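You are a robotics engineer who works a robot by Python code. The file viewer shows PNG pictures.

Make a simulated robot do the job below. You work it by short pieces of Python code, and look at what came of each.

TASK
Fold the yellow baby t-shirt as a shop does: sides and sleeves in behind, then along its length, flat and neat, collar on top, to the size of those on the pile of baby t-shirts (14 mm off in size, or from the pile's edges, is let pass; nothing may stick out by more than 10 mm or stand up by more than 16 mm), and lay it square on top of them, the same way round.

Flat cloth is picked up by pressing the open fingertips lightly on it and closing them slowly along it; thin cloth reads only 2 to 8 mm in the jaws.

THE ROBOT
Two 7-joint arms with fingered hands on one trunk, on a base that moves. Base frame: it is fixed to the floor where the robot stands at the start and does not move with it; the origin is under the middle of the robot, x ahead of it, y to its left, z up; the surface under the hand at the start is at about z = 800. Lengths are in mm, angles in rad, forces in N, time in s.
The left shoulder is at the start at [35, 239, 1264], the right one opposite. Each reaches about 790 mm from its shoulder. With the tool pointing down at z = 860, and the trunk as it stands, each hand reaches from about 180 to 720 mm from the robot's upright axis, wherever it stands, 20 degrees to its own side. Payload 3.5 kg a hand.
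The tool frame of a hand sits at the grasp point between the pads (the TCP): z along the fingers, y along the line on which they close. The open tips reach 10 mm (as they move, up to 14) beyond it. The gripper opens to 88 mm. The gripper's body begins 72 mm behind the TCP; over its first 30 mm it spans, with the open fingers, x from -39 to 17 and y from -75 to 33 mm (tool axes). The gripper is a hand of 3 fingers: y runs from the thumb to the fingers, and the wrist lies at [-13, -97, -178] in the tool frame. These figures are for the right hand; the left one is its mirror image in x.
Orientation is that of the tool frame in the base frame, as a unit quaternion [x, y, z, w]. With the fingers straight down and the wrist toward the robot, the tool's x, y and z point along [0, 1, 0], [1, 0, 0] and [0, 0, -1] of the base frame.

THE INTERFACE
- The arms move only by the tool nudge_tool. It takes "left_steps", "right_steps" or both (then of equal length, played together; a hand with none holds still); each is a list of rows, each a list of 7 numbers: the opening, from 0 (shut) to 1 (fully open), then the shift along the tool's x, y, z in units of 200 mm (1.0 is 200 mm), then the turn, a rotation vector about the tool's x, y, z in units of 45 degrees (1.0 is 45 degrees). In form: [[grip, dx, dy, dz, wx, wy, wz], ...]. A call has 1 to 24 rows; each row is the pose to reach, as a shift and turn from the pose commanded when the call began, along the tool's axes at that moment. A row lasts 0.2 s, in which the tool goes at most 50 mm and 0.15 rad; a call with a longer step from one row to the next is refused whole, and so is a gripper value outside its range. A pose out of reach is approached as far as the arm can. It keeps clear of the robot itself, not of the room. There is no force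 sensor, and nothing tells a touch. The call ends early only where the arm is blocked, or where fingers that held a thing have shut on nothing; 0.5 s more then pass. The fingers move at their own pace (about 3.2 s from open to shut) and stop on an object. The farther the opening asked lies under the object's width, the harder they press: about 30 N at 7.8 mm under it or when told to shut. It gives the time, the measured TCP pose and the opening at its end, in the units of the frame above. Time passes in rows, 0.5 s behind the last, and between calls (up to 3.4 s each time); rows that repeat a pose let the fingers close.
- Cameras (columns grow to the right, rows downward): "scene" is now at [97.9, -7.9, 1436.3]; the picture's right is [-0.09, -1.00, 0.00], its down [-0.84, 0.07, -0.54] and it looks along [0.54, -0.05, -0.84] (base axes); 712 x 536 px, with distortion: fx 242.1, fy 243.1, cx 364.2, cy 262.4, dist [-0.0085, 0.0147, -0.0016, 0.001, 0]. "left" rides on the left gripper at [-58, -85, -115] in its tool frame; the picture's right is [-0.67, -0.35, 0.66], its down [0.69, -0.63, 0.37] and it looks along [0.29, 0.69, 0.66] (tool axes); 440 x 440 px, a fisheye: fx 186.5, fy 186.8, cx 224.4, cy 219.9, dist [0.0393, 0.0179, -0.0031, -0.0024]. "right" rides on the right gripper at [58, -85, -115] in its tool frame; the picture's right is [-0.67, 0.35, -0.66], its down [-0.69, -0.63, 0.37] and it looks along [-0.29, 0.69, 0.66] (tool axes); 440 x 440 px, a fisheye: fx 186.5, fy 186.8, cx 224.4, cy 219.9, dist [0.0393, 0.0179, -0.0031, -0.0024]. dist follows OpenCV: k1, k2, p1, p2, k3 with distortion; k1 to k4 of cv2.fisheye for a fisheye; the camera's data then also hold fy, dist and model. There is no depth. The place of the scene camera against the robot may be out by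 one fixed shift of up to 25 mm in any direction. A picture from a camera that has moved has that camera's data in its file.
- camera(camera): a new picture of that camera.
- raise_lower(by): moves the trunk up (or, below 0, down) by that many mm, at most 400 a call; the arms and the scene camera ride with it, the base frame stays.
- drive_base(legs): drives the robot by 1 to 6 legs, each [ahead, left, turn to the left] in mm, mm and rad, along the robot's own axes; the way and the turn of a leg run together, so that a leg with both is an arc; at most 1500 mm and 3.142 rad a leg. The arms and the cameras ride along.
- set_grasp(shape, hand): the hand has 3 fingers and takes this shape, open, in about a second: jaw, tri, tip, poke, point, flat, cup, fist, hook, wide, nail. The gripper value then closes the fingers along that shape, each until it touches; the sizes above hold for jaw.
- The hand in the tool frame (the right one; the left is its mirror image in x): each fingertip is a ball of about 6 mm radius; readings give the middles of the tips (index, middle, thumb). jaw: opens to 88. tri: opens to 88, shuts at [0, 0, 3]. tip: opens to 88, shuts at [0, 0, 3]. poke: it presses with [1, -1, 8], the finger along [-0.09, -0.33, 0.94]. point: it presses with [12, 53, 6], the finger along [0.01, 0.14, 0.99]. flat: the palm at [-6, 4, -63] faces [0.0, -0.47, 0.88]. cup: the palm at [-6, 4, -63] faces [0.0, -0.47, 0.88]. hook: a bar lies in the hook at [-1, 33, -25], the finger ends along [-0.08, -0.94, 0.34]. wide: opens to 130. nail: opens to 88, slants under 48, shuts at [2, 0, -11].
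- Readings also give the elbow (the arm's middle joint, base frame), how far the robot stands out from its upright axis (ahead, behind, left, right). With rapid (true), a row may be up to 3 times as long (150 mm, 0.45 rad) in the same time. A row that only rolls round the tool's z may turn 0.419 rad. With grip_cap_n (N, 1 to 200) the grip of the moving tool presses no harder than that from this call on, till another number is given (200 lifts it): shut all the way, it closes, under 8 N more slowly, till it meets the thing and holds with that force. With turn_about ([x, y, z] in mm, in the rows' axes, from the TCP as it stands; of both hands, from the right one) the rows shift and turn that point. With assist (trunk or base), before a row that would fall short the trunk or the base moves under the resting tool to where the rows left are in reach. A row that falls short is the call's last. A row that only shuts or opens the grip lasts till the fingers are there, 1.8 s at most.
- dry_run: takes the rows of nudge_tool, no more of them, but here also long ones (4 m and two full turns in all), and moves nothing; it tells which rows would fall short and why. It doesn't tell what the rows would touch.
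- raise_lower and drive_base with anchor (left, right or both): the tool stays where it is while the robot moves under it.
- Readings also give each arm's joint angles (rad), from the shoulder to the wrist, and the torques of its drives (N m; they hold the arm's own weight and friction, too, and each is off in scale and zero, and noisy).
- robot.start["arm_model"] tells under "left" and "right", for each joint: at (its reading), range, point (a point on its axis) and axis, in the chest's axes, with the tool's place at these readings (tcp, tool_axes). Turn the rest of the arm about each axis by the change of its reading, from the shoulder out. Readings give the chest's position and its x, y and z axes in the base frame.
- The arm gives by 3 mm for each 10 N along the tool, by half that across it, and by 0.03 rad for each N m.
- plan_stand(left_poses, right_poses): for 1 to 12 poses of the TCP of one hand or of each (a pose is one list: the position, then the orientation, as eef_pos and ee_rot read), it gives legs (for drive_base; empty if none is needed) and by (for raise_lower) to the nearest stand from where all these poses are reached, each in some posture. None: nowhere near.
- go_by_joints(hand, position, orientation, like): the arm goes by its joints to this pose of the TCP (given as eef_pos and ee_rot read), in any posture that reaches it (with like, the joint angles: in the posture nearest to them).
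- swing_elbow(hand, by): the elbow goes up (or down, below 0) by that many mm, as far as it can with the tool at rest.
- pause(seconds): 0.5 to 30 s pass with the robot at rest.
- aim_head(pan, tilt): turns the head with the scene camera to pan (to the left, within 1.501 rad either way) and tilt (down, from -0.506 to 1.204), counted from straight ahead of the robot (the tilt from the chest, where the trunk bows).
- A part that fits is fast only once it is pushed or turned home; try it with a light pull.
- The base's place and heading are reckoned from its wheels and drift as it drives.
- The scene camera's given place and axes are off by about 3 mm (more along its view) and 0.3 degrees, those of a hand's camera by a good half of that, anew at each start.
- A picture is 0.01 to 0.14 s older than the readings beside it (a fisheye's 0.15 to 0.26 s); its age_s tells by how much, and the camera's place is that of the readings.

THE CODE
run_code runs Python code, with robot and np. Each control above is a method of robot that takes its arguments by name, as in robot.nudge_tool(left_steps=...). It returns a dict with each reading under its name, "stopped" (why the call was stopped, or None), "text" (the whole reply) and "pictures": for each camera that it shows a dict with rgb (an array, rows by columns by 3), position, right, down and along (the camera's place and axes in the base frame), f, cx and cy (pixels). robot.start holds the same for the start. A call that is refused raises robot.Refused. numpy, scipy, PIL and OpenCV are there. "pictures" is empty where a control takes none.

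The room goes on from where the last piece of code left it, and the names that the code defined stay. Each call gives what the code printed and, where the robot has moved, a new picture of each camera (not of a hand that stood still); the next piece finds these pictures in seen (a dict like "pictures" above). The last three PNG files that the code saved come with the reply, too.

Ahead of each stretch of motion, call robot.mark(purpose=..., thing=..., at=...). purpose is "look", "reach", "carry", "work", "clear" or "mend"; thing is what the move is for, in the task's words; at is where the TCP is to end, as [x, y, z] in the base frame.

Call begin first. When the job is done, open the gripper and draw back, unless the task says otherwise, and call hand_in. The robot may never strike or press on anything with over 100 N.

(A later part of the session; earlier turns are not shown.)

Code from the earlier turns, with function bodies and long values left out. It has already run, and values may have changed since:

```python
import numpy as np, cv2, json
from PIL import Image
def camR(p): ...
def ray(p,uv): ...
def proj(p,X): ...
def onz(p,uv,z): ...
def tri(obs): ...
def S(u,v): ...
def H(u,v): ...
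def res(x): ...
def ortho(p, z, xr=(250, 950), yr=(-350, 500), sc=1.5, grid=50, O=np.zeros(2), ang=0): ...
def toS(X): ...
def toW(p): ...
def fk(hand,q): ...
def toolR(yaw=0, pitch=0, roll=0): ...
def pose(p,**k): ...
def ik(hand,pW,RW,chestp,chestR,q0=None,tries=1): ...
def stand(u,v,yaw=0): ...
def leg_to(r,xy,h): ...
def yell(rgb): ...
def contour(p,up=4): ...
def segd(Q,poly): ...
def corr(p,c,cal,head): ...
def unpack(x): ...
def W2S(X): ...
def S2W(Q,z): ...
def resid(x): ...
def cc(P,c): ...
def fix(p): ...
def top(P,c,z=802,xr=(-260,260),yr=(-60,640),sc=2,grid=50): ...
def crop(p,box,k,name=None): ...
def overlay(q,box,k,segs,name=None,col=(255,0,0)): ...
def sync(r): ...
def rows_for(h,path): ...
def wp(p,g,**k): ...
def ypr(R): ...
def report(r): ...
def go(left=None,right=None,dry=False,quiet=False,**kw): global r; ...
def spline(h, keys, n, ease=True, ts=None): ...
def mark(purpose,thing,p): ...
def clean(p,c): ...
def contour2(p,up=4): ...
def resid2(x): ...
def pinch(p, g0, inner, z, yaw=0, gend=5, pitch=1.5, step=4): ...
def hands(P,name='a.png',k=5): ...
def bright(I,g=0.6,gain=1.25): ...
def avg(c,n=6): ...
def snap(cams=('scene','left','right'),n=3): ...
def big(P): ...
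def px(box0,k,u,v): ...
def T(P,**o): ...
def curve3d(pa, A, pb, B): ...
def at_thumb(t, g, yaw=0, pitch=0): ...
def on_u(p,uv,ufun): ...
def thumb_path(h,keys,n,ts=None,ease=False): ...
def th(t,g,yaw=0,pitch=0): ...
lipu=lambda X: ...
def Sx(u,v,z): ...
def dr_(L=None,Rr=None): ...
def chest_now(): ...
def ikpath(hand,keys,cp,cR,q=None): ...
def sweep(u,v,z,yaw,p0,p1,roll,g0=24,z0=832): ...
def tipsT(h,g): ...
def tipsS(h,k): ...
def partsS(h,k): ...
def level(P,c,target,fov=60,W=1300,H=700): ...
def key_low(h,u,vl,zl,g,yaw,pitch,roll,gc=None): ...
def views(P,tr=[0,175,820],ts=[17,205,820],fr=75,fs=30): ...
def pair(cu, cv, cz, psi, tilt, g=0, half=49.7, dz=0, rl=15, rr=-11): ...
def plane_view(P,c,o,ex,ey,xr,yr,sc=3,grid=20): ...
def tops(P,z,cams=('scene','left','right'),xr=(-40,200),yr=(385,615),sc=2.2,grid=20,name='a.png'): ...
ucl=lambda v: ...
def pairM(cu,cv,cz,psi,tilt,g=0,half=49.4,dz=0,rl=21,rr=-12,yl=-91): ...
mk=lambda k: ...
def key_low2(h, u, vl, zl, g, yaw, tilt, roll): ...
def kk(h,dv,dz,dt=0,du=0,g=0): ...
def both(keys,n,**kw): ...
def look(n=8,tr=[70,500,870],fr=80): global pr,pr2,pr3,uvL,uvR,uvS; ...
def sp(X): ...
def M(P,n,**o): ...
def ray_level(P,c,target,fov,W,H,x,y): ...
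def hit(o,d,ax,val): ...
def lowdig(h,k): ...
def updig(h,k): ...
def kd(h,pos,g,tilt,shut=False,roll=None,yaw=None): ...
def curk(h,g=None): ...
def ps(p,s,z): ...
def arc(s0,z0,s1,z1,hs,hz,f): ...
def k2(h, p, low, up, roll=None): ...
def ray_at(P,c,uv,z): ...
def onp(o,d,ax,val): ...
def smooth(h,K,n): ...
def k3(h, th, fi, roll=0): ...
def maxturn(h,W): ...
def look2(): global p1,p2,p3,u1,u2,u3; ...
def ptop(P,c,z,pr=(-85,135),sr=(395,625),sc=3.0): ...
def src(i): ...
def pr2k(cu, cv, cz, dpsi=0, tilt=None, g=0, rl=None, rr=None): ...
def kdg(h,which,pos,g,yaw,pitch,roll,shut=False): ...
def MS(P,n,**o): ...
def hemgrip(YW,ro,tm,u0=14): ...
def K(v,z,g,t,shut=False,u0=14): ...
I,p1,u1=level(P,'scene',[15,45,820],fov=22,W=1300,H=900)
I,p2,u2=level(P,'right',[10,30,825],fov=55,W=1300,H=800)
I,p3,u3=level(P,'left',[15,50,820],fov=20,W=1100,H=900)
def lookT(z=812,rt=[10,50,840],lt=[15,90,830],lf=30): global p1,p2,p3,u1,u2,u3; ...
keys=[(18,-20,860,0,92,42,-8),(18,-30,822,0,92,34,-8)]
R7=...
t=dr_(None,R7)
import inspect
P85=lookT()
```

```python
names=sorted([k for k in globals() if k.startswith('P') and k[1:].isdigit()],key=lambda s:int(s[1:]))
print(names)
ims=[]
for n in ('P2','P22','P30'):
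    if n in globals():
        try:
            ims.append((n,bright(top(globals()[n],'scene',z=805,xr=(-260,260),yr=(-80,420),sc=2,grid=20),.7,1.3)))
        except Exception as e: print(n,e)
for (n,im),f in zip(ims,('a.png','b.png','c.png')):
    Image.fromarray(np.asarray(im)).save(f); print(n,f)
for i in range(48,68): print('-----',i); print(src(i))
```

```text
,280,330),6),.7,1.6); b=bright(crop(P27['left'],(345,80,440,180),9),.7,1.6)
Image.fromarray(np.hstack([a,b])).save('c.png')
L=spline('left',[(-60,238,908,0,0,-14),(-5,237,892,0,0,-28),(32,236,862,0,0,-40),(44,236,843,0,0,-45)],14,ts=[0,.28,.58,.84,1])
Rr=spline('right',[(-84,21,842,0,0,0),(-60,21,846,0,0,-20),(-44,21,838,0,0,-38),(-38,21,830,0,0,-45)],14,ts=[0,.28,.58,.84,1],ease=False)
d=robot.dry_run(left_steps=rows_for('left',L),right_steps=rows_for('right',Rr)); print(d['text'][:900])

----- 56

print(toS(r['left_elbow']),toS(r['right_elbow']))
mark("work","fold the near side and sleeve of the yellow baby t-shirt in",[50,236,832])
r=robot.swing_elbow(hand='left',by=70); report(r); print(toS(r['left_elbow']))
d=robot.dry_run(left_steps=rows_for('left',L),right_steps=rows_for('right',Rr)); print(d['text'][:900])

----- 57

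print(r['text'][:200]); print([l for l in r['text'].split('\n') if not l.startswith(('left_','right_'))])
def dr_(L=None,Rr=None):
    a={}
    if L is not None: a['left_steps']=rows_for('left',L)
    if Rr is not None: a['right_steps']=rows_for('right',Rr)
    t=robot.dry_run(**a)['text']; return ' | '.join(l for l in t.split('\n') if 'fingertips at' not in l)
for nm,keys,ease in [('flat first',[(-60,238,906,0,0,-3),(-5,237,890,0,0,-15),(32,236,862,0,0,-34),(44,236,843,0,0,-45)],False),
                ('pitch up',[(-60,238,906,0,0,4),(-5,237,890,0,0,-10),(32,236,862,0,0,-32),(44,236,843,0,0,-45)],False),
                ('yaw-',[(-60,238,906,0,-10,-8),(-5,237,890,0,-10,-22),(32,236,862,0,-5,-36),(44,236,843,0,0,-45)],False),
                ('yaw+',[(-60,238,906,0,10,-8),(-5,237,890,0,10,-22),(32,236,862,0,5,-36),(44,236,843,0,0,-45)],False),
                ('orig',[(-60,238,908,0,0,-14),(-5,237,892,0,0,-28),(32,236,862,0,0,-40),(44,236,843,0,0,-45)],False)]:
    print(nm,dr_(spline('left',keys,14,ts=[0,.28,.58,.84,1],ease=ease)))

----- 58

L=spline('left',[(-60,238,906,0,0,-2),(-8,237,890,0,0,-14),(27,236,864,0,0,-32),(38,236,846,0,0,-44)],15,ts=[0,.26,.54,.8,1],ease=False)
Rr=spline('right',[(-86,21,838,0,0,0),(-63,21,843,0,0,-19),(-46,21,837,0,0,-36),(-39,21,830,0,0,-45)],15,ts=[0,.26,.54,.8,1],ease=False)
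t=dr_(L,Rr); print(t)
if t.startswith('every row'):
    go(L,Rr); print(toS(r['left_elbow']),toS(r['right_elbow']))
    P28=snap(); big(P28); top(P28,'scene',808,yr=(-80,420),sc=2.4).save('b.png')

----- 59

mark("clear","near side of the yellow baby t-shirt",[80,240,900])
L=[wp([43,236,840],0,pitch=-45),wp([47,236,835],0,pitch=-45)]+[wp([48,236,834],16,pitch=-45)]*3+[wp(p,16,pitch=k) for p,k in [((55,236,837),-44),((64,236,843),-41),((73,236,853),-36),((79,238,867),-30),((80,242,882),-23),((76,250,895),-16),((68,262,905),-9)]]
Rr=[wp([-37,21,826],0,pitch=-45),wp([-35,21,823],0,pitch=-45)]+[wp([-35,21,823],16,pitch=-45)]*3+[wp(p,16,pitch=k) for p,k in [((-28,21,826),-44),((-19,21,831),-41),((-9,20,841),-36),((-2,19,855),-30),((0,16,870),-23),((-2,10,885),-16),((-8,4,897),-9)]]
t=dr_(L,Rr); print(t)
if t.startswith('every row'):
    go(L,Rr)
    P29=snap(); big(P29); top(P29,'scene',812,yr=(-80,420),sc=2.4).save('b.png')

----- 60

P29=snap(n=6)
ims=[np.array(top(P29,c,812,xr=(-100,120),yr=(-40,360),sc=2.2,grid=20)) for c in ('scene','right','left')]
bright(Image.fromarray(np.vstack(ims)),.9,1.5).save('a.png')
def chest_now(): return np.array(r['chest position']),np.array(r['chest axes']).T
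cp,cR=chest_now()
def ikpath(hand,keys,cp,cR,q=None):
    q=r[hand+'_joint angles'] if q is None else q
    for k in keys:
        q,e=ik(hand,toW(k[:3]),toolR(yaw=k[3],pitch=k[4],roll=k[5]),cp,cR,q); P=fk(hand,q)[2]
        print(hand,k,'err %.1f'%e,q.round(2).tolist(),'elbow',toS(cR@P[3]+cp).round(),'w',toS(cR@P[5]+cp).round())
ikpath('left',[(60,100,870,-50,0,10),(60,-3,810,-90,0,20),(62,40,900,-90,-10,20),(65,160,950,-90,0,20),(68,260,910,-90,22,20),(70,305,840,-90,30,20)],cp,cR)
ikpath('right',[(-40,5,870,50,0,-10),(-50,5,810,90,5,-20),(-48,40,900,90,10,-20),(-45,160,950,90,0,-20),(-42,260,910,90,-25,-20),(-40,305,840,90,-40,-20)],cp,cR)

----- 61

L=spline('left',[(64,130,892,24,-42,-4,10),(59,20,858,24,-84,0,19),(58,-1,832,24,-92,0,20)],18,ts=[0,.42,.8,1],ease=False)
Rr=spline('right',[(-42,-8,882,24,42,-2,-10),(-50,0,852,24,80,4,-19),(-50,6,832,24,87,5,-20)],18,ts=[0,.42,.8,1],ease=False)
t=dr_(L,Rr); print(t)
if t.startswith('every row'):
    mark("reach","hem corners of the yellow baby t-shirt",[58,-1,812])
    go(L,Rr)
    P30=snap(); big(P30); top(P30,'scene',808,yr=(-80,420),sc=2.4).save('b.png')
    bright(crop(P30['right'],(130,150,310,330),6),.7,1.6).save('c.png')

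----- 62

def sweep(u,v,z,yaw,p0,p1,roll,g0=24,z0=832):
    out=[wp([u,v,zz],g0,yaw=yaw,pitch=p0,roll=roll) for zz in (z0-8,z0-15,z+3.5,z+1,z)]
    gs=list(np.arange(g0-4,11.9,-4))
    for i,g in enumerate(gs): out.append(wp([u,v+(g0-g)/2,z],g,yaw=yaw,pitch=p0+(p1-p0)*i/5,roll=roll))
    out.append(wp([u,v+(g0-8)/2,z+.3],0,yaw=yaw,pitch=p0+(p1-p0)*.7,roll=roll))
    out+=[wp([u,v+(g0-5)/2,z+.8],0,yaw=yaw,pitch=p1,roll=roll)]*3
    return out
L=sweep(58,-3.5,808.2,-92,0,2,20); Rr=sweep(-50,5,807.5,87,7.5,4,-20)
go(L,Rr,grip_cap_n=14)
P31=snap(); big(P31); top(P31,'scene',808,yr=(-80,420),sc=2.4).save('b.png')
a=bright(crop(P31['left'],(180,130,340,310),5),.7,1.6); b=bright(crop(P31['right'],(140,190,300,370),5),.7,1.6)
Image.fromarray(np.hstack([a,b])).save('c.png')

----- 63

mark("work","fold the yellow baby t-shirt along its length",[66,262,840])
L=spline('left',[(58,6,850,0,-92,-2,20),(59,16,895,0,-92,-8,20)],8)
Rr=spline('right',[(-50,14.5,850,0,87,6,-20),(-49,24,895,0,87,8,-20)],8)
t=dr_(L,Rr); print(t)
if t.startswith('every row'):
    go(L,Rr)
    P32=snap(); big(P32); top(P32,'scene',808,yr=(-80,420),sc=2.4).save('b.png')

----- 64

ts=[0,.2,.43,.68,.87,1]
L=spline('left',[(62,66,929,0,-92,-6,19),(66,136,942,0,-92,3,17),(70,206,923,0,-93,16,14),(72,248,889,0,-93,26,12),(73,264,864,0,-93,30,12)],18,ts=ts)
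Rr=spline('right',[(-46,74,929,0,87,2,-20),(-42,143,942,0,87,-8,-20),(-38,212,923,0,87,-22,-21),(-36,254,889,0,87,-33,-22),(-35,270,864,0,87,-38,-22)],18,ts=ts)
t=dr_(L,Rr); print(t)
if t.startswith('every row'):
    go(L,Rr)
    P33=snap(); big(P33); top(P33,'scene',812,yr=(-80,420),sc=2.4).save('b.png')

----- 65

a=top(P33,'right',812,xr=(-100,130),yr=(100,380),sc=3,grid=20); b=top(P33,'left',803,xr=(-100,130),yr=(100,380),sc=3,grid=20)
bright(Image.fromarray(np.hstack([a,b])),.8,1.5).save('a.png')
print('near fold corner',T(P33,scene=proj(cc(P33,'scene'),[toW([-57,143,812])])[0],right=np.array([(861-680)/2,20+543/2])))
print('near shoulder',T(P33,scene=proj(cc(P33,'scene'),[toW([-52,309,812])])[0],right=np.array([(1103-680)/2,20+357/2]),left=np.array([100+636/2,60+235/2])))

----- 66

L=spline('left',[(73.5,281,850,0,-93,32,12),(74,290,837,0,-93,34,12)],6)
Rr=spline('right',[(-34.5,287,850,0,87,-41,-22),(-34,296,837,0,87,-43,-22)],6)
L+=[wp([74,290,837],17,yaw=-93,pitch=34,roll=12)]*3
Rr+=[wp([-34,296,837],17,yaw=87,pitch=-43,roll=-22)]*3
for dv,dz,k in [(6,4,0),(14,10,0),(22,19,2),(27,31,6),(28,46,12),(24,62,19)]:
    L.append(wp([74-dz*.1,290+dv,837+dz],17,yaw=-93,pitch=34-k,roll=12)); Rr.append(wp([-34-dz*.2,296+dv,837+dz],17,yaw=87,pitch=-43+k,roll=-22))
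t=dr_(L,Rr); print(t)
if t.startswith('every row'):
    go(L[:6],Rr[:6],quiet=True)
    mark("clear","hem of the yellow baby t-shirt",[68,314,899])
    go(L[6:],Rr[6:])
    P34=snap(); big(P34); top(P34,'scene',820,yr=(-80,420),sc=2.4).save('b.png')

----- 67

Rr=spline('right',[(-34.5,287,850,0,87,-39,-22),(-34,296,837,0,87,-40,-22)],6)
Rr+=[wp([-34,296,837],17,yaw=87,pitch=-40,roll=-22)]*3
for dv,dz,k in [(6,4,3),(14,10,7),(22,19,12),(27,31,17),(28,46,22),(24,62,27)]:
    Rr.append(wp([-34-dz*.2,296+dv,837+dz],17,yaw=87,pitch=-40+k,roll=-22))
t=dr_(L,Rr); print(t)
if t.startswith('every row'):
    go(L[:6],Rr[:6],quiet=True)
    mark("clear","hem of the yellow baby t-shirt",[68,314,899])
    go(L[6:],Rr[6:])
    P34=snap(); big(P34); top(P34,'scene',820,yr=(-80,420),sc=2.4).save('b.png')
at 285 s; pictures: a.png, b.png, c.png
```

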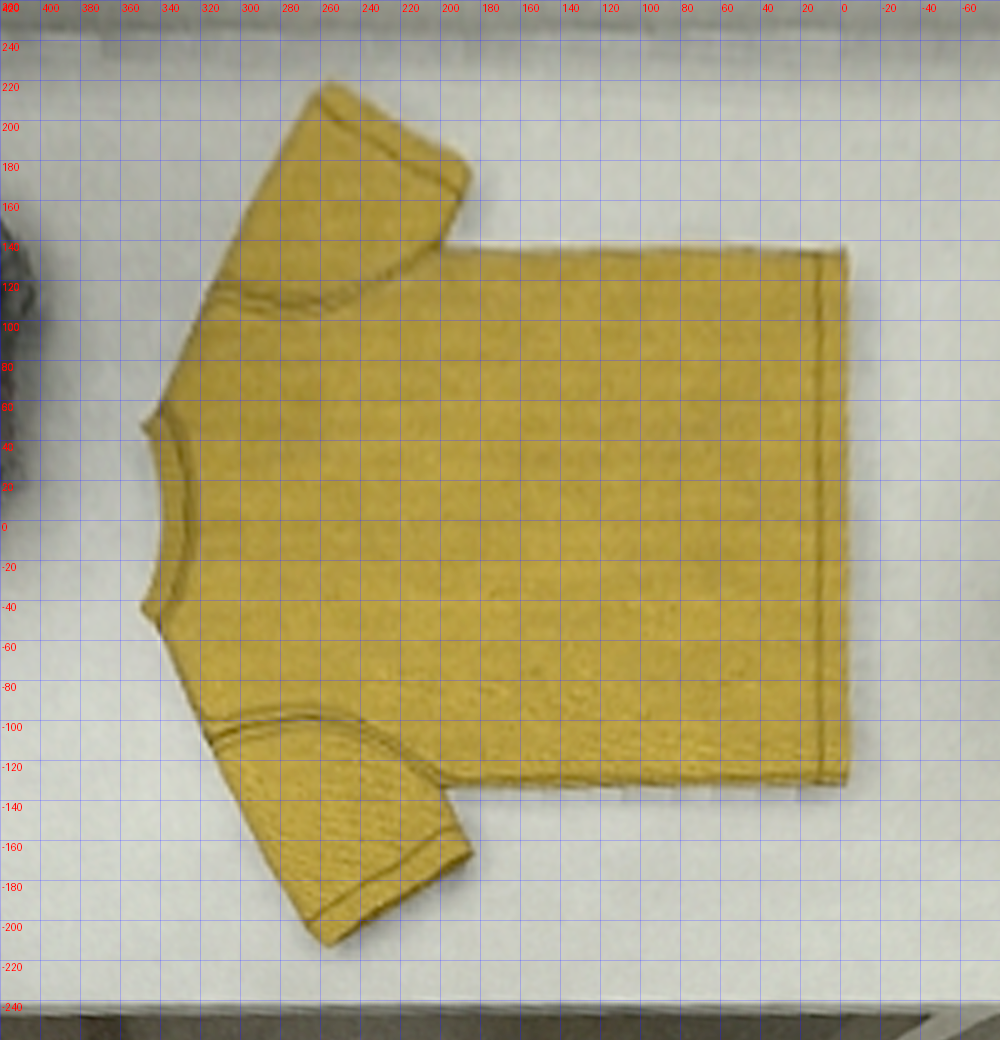

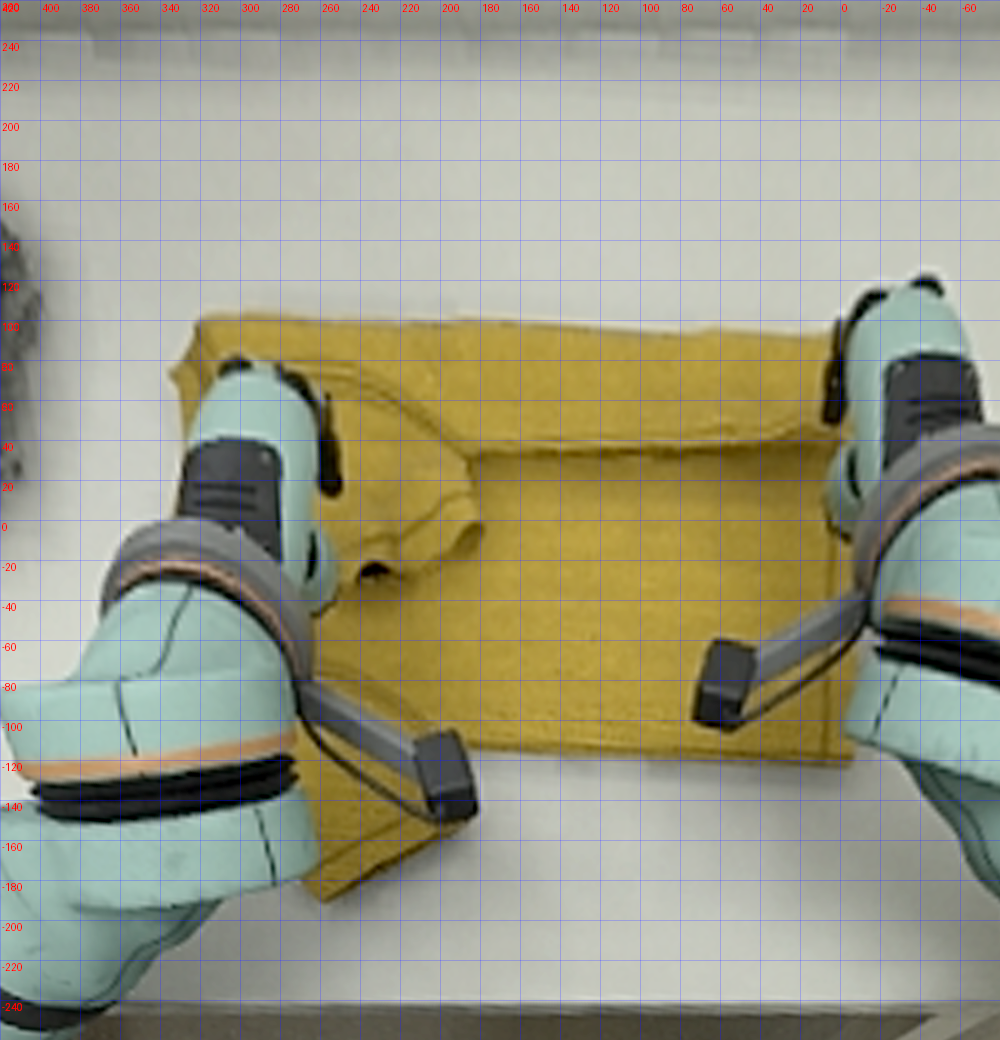

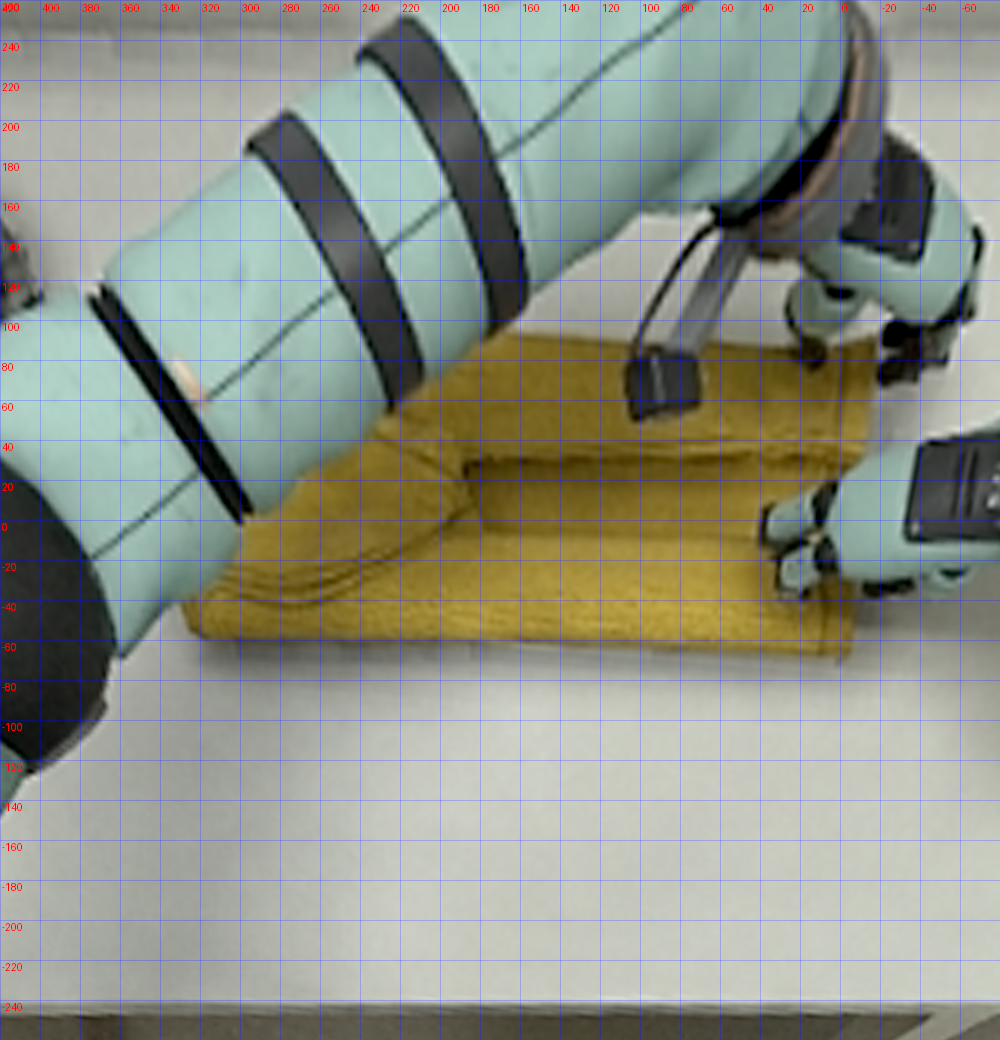

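```python
s_=cc(P85,'scene')
def Sx(u,v,z=812): return proj(s_,[toW([u,v,z])])[0]
def Sp(x,y): return Sx(170-y/3.2,340-x/3.2)
for n,s,rr in [('far corner',(1165,572),(685,620)),('far fold hem',(1278,365),(920,570)),('far top hem',(1245,395),(858,543)),('near fold hem',(1247,535),(808,675)),('peak',(850,420),(525,342)),('kink',(735,535),(420,362)),('near armpit',(578,598),(372,340)),('far armpit',(598,432),(485,295)),('near shoulder',(257,785),(130,290)),('far shoulder',(303,170),(492,163))]:
    MS(P85,n,scene=Sp(*s),right=u2[rr[1],rr[0]])
print(toS(cc(P85,'right')['position']))
I,_,_=level(P85,'right',[0,-15,825],fov=42,W=1200,H=900); Image.fromarray(np.asarray(bright(I,.7,1.5))).save('b.png')
I=bright(top(P85,'scene',z=825,xr=(-80,100),yr=(-80,130),sc=5.5,grid=20),.8,1.5); Image.fromarray(np.asarray(I)).save('a.png')
```

```text
Traceback (most recent call last):
  File "code170", line 3, in MS
    Y=T(P,**o); print(n,Y[0].round(1),'err',round(float(np.abs(Y[1]).max()),1)); return Y[0]
  File "code27", line 4, in T
    X,e=tri([(cc(P,c),uv) for c,uv in o.items()]); return toS(X),e
        ~~~^^^^^^^^^^^^^^^^^^^^^^^^^^^^^^^^^^^^^^
  File "code2", line 39, in tri
    d=ray(p,uv)[0]; M=np.eye(3)-np.outer(d,d); A+=M; b+=M@p['position']
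      ~~~^^^^^^
  File "code2", line 20, in ray
    n=cv2.undistortPoints(uv,K(p),np.array(p['dist']))[:,0]
                             ~^^^
TypeError: K() missing 3 required positional arguments: 'z', 'g', and 't'
at 285 s; pictures: none, as the robot has not moved
```

```python
Kgrip=K
def K(p): return np.array([[p['f'],0,p['cx']],[0,p['fy'],p['cy']],[0,0,1.]])
for n,s,rr in [('far corner',(1165,572),(685,620)),('far fold hem',(1278,365),(920,570)),('far top hem',(1245,395),(858,543)),('near fold hem',(1247,535),(808,675)),('peak',(850,420),(525,342)),('kink',(735,535),(420,362)),('near armpit',(578,598),(372,340)),('far armpit',(598,432),(485,295)),('near shoulder',(257,785),(130,290)),('far shoulder',(303,170),(492,163))]:
    MS(P85,n,scene=Sp(*s),right=u2[rr[1],rr[0]])
print(toS(cc(P85,'right')['position']))
I,_,_=level(P85,'right',[0,-15,825],fov=42,W=1200,H=900); Image.fromarray(np.asarray(bright(I,.7,1.5))).save('b.png')
I=bright(top(P85,'scene',z=825,xr=(-80,100),yr=(-80,130),sc=5.5,grid=20),.8,1.5); Image.fromarray(np.asarray(I)).save('a.png')
```

```text
far corner [-23.4 -18.1 830.8] err 0.8
far fold hem [ 38.1 -52.  829.3] err 1.8
far top hem [ 22.1 -38.2 840.6] err 0.4
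near fold hem [ -5.5 -46.9 819.9] err 1.6
peak [  4.9  79.1 851.1] err 1.0
kink [-17.1 111.2 835.8] err 1.2
near armpit [-14.1 159.7 811.2] err 1.0
far armpit [ 38.1 153.3 810.9] err 0.9
near shoulder [-72.8 260.4 812. ] err 1.1
far shoulder [114.7 244.9 813.8] err 0.1
[-114.7  -81.4 1013. ]
at 285 s; pictures: b.png, a.png
```

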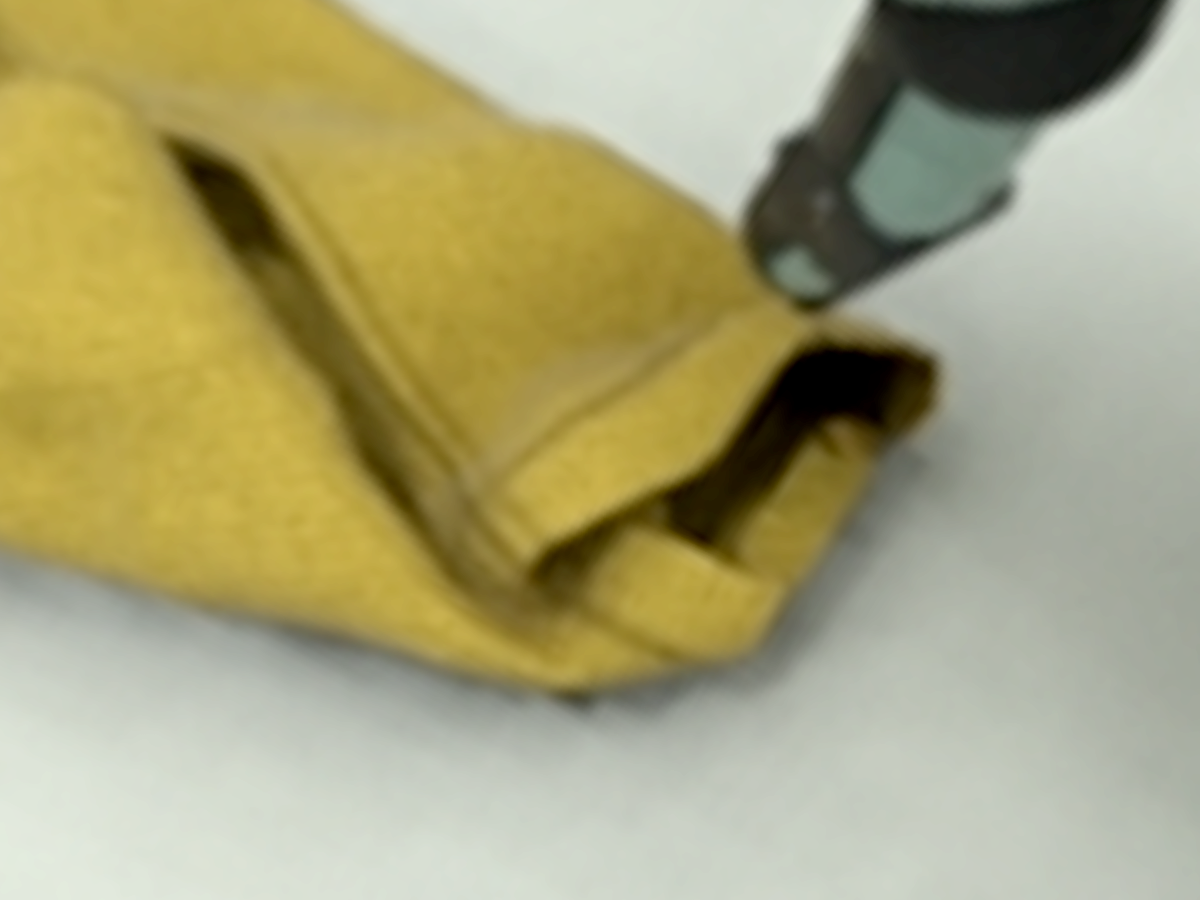

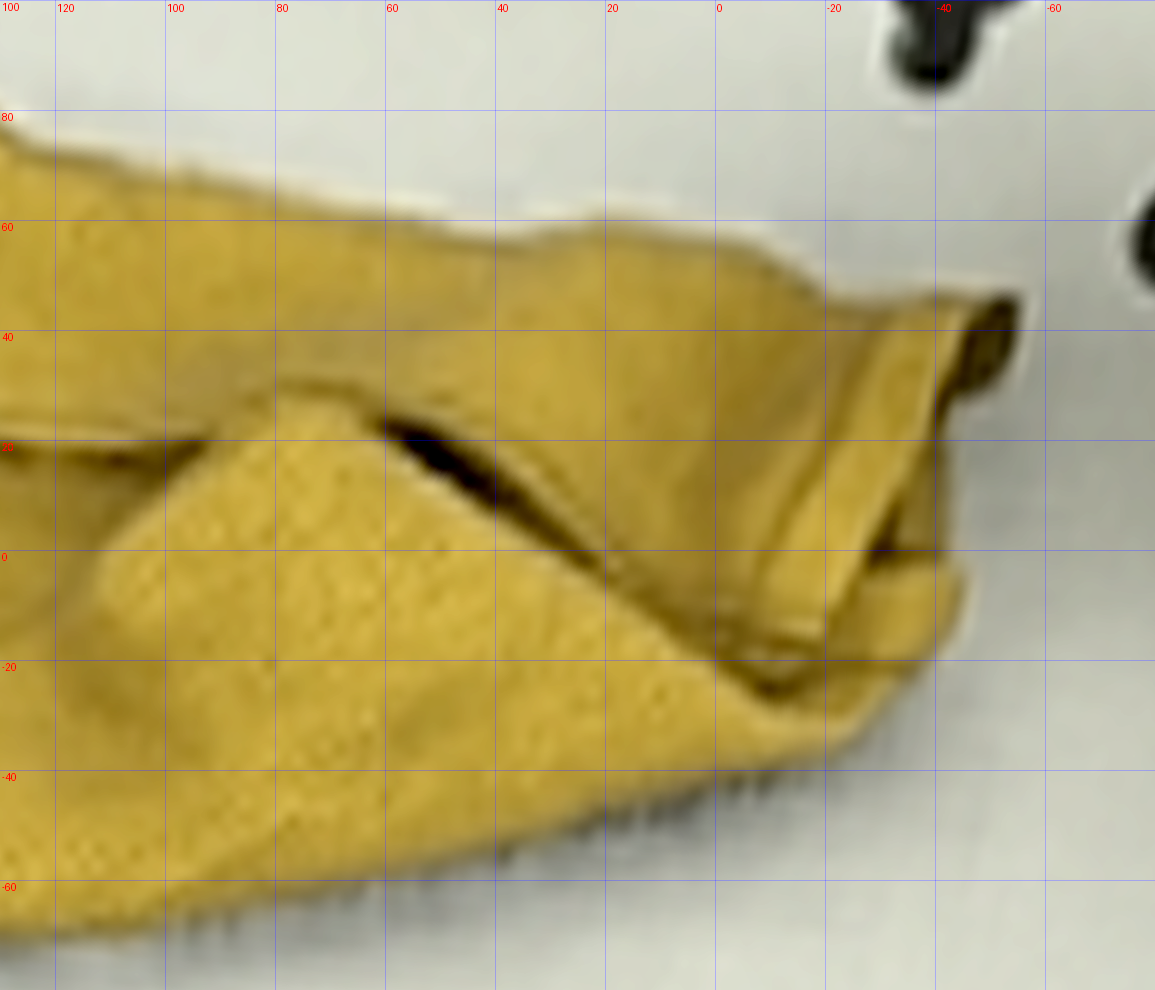

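```python
Image.fromarray(np.asarray(bright(top(P85,'scene',z=801,xr=(-330,300),yr=(-450,450),sc=1.4,grid=50),.8,1.3))).save('a.png')
Rr=spline('right',[kdg('right','thumb',(-8,-68,856),30,60,34,0),kdg('right','thumb',(-1,-62,833),30,63,45,0)],10,ts=[0,.6,1])
print(maxturn('right',Rr),dr_(None,Rr)); k=kdg('right','thumb',(-1,-62,833),30,63,45,0); print(np.round(k,1),partsS('right',k))
for k in [(40,215,880,26,0,-20,0),(40,215,850,26,-15,-20,0),(-10,70,880,30,-20,0,0),(-140,-50,830,30,-50,0,0),(-140,-50,830,30,-70,0,10),(-140,-50,830,30,-30,0,0)]:
    print(k,dr_([mk(k)],None)[:300])
```

```text
0.08529376178949213 every row is in reach
[  5.3 -49.7 850.3  30.   63.   45.    0. ] {'cam': array([-111., -149.,  872.]), 'c1': array([ -57., -135.,  848.]), 'c2': array([  -7., -160.,  848.]), 'c3': array([-22., -67., 925.]), 'wrist': array([ -71., -229.,  908.])}
(40, 215, 880, 26, 0, -20, 0) every row is in reach
(40, 215, 850, 26, -15, -20, 0) every row is in reach
(-10, 70, 880, 30, -20, 0, 0) every row is in reach
(-140, -50, 830, 30, -50, 0, 0) every row is in reach
(-140, -50, 830, 30, -70, 0, 10) every row is in reach
(-140, -50, 830, 30, -30, 0, 0) every row is in reach
at 285 s; pictures: scene, a.png
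```

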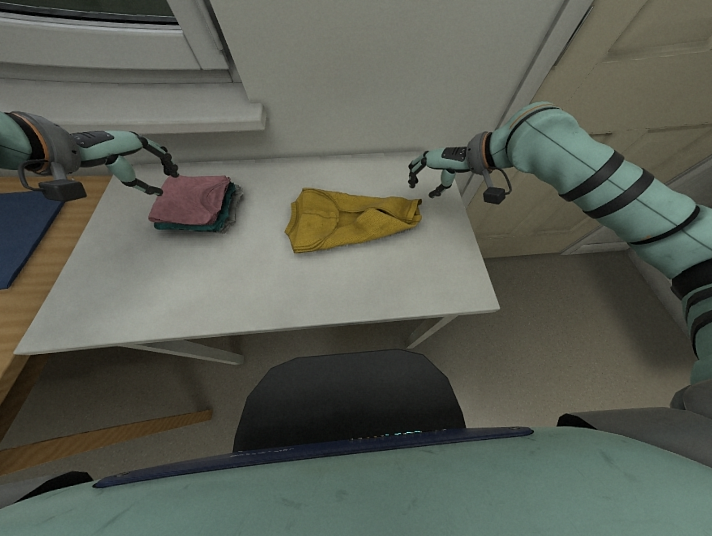

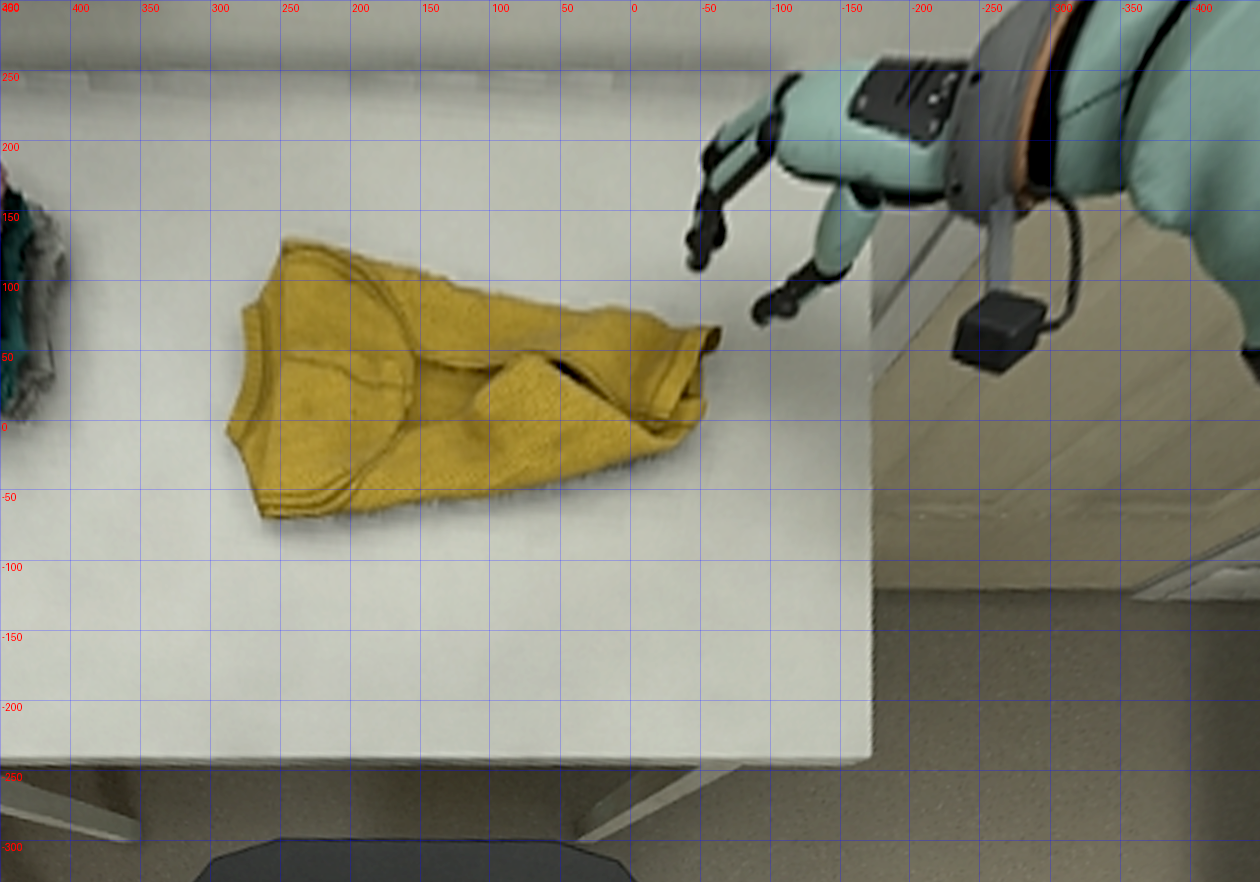

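```python
n=14
Rr=spline('right',[kdg('right','thumb',(-8,-68,856),30,60,34,0),kdg('right','thumb',(-1,-62,833),30,63,45,0)],n,ts=[0,.6,1])
L=spline('left',[(-30,320,955,30,-25,6,0),(-45,190,925,32,-25,4,0)],n)
t=dr_(L,Rr); print(t)
if t.startswith('every row'):
    mark("mend","bunched hem of the yellow baby t-shirt",[5,-50,850])
    go(L,Rr)
    P86=snap(n=4)
    I,p2,u2=level(P86,'right',[5,-35,828],fov=50,W=1200,H=800); Image.fromarray(np.asarray(bright(I,.6,1.6))).save('b.png')
    I,p3,u3=level(P86,'left',[5,110,828],fov=85,W=1200,H=800); Image.fromarray(np.asarray(bright(I,.7,1.5))).save('d.png')
    print(p2([12,-30,827]),p2([22,-38,841]),p2([-23,-18,831]))
```

```text
every row is in reach
["left joints allow a turn about the tool's z of: [5.236, -0.698]", "right joints allow a turn about the tool's z of: [0.524, -3.316]"]
t 289.0 stopped None chest z 1149.3
left S [-45.  188.9 925. ] cmd [-45. 190. 925.] ypr [-25.    4.3  -0.1] open 32.3 q [1.03, 0.72, -0.9, 2.19, 1.16, -1.79, 1.56]
    tips [[-27.0, 174.6, 924.0], [-20.8, 188.0, 923.7], [-64.5, 198.4, 921.0]] tool [[-5.3, 22.2, 2.7], [9.4, 22.1, 3.0], [0.4, -22.0, 2.4]] tq [10.27, 3.6, 6.6, 2.91, -0.19, 0.06, -0.03]
right S [  4.6 -52.1 850.6] cmd [  5.3 -49.7 850.3] ypr [63.1 45.2 -0.1] open 30.4 q [0.31, 0.67, -0.14, 1.56, 2.32, -1.08, -1.1]
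    tips [[7.3, -35.2, 863.5], [21.5, -41.5, 864.1], [-1.7, -64.4, 833.5]] tool [[5.3, 20.6, 2.4], [-10.3, 21.6, 2.6], [0.1, -21.9, 2.2]] tq [8.38, 6.44, 2.95, 3.67, 0.37, 0.19, 0.04]
(np.float64(609.7727728578968), np.float64(391.39955658077594)) (np.float64(700.9732171437648), np.float64(291.7420362519231)) (np.float64(352.16431204833725), np.float64(393.2278306078902))
at 289 s; pictures: scene, right, left, b.png, d.png
```

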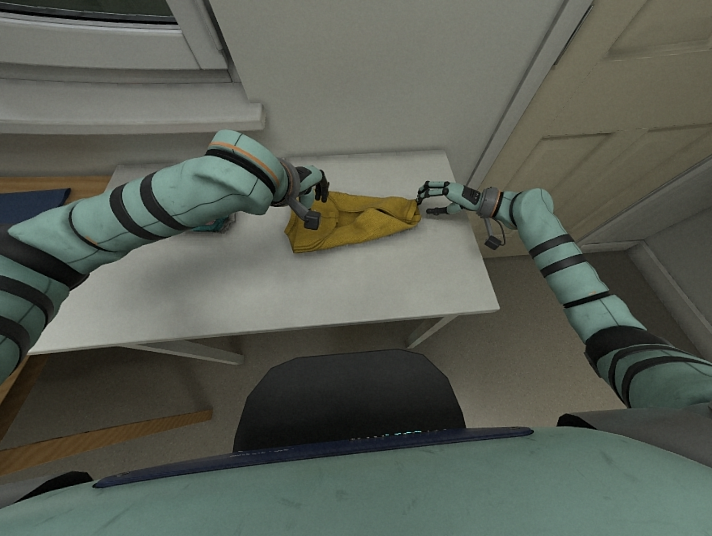

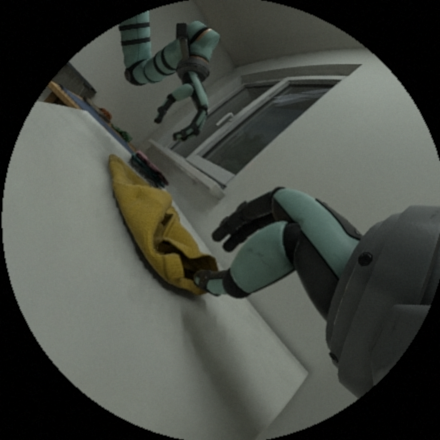

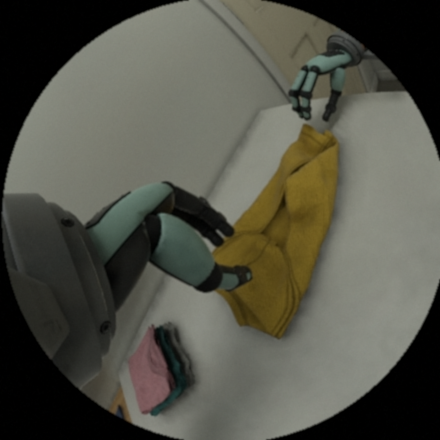

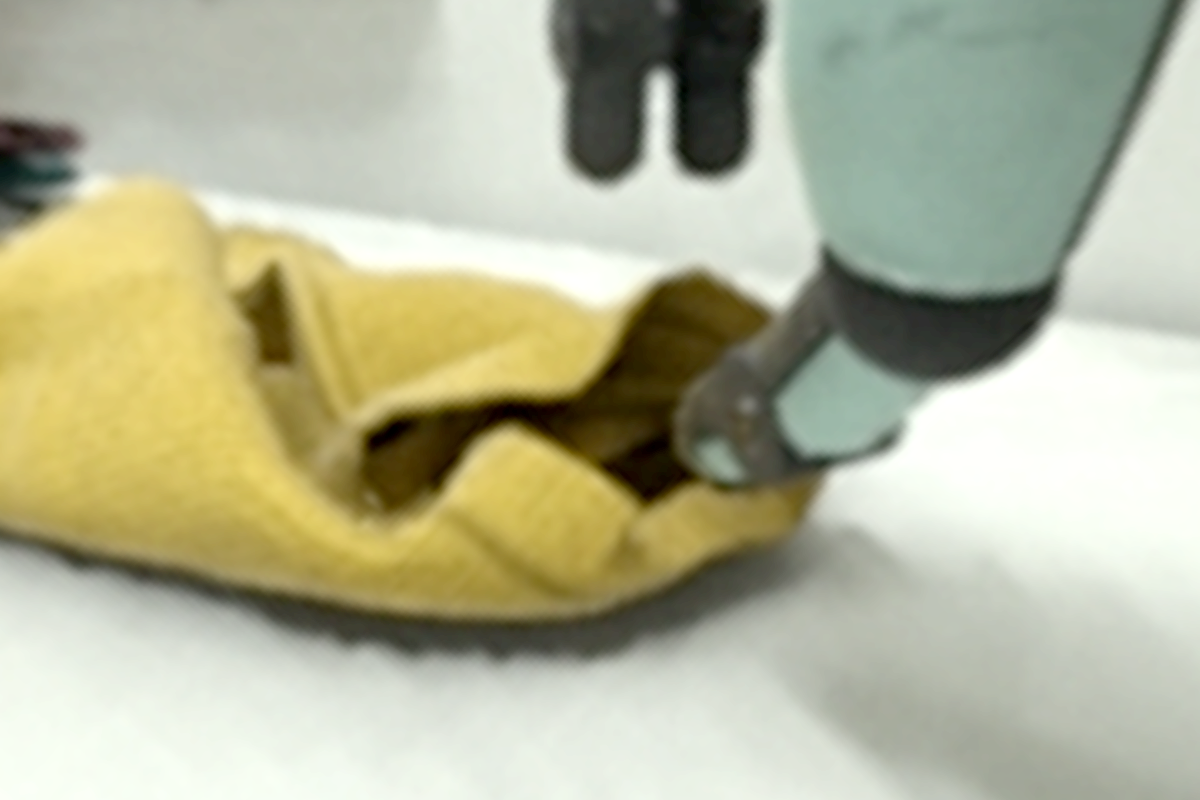

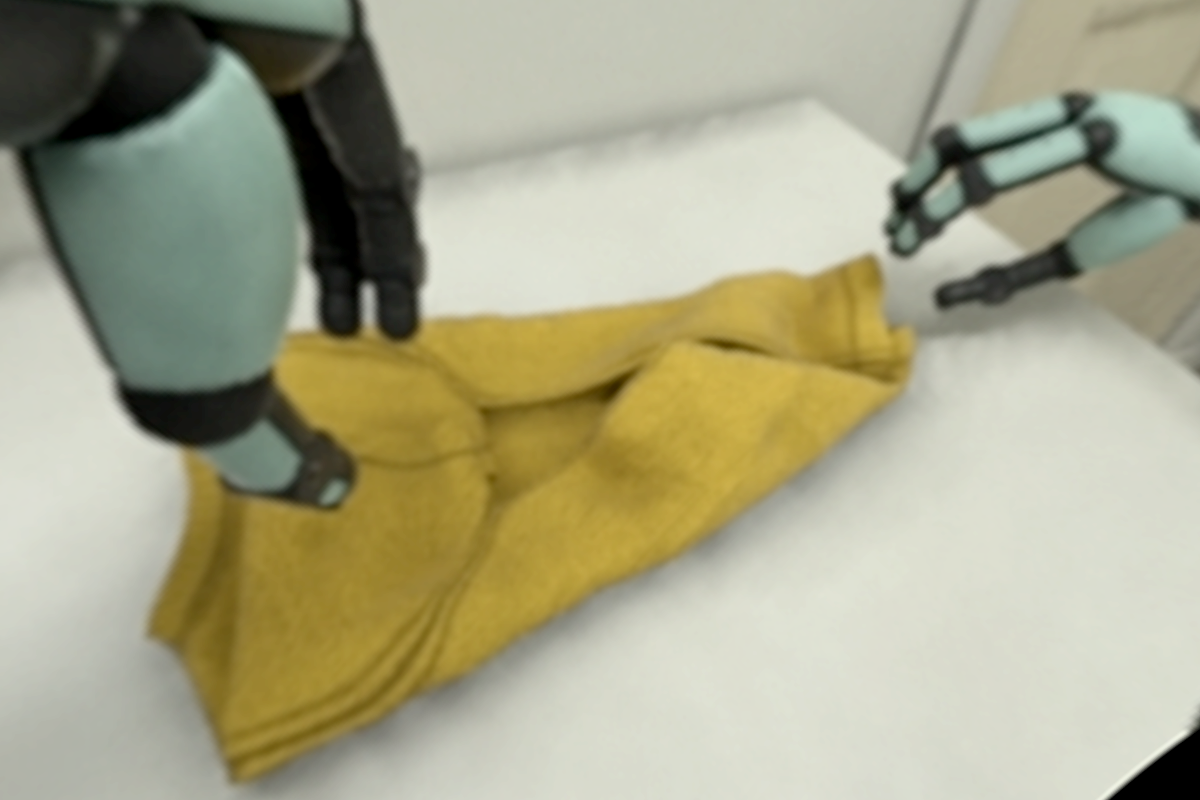

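```python
_,_,ua=level(P85,'right',[0,-15,825],fov=42,W=1200,H=900)
def T2(n,*obs):
    X,e=tri([(cc(P,c),uv) for P,c,uv in obs]); X=toS(X); print(n,X.round(1),'err',round(float(np.abs(e).max()),1)); return X
for n,a,b in [('corner',(535,570),(368,440)),('bend',(690,470),(580,395)),('peak',(798,352),(692,272)),('near band top',(640,522),(515,425)),('near band low',(775,590),(635,512)),('floor',(860,420),(700,485))]:
    T2(n,(P85,'right',ua[a[1],a[0]]),(P86,'right',u2[b[1],b[0]]))
print(p2(tipsS('right',curk('right'))[2]))
```

```text
corner [-21.2 -17.3 824. ] err 0.6
bend [  3.7 -29.8 827.4] err 1.8
peak [ 18.  -37.9 843.8] err 1.4
near band top [ -5.9 -27.1 824.5] err 1.9
near band low [ -2.5 -47.  816.6] err 1.3
floor [ 26.8 -40.9 814.3] err 5.1
(np.float64(728.4262736314647), np.float64(409.8942972614247))
at 289 s; pictures: none, as the robot has not moved
```

```python
th_=lambda p,g=30,yaw=63,pitch=45,roll=0,shut=False:kdg('right','thumb',p,g,yaw,pitch,roll,shut=shut)
Rr=spline('right',[th_((14,-50,831)),th_((23,-32,830)),th_((22,-21,834)),th_((11,-15,840)),th_((3,-11,842))],14,ease=False)
t=dr_(None,Rr); print(t)
if t.startswith('every row'):
    go(None,Rr)
    P87=snap(n=4)
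    I,p2,u2=level(P87,'right',[5,-15,838],fov=50,W=1200,H=800); Image.fromarray(np.asarray(bright(I,.6,1.6))).save('b.png')
    I,p3,u3=level(P87,'left',[5,0,835],fov=35,W=1200,H=800); Image.fromarray(np.asarray(bright(I,.7,1.5))).save('d.png')
```

```text
every row is in reach
["right joints allow a turn about the tool's z of: [0.524, -3.491]"]
t 292.1 stopped None chest z 1149.3
left S [-45.  188.9 925. ] cmd [-45. 190. 925.] ypr [-25.    4.3  -0.1] open 32.3 q [1.03, 0.72, -0.9, 2.19, 1.16, -1.79, 1.56]
    tips [[-27.0, 174.6, 924.0], [-20.8, 188.0, 923.7], [-64.5, 198.4, 921.0]] tool [[-5.3, 22.2, 2.7], [9.4, 22.1, 3.0], [0.4, -22.0, 2.4]] tq [10.63, 3.74, 6.68, 2.82, -0.21, 0.08, 0.01]
right S [  9.5  -0.4 859.4] cmd [  9.3   1.3 859.3] ypr [63.1 45.1 -0.2] open 30.4 q [0.35, 0.62, -0.22, 1.64, 2.16, -0.95, -1.02]
    tips [[12.1, 16.5, 872.3], [26.4, 10.1, 872.9], [3.1, -12.8, 842.3]] tool [[5.3, 20.6, 2.4], [-10.3, 21.6, 2.6], [0.1, -21.9, 2.2]] tq [8.01, 4.87, 3.23, 3.36, 0.37, 0.12, -0.04]
at 292 s; pictures: scene, right, b.png, d.png
```

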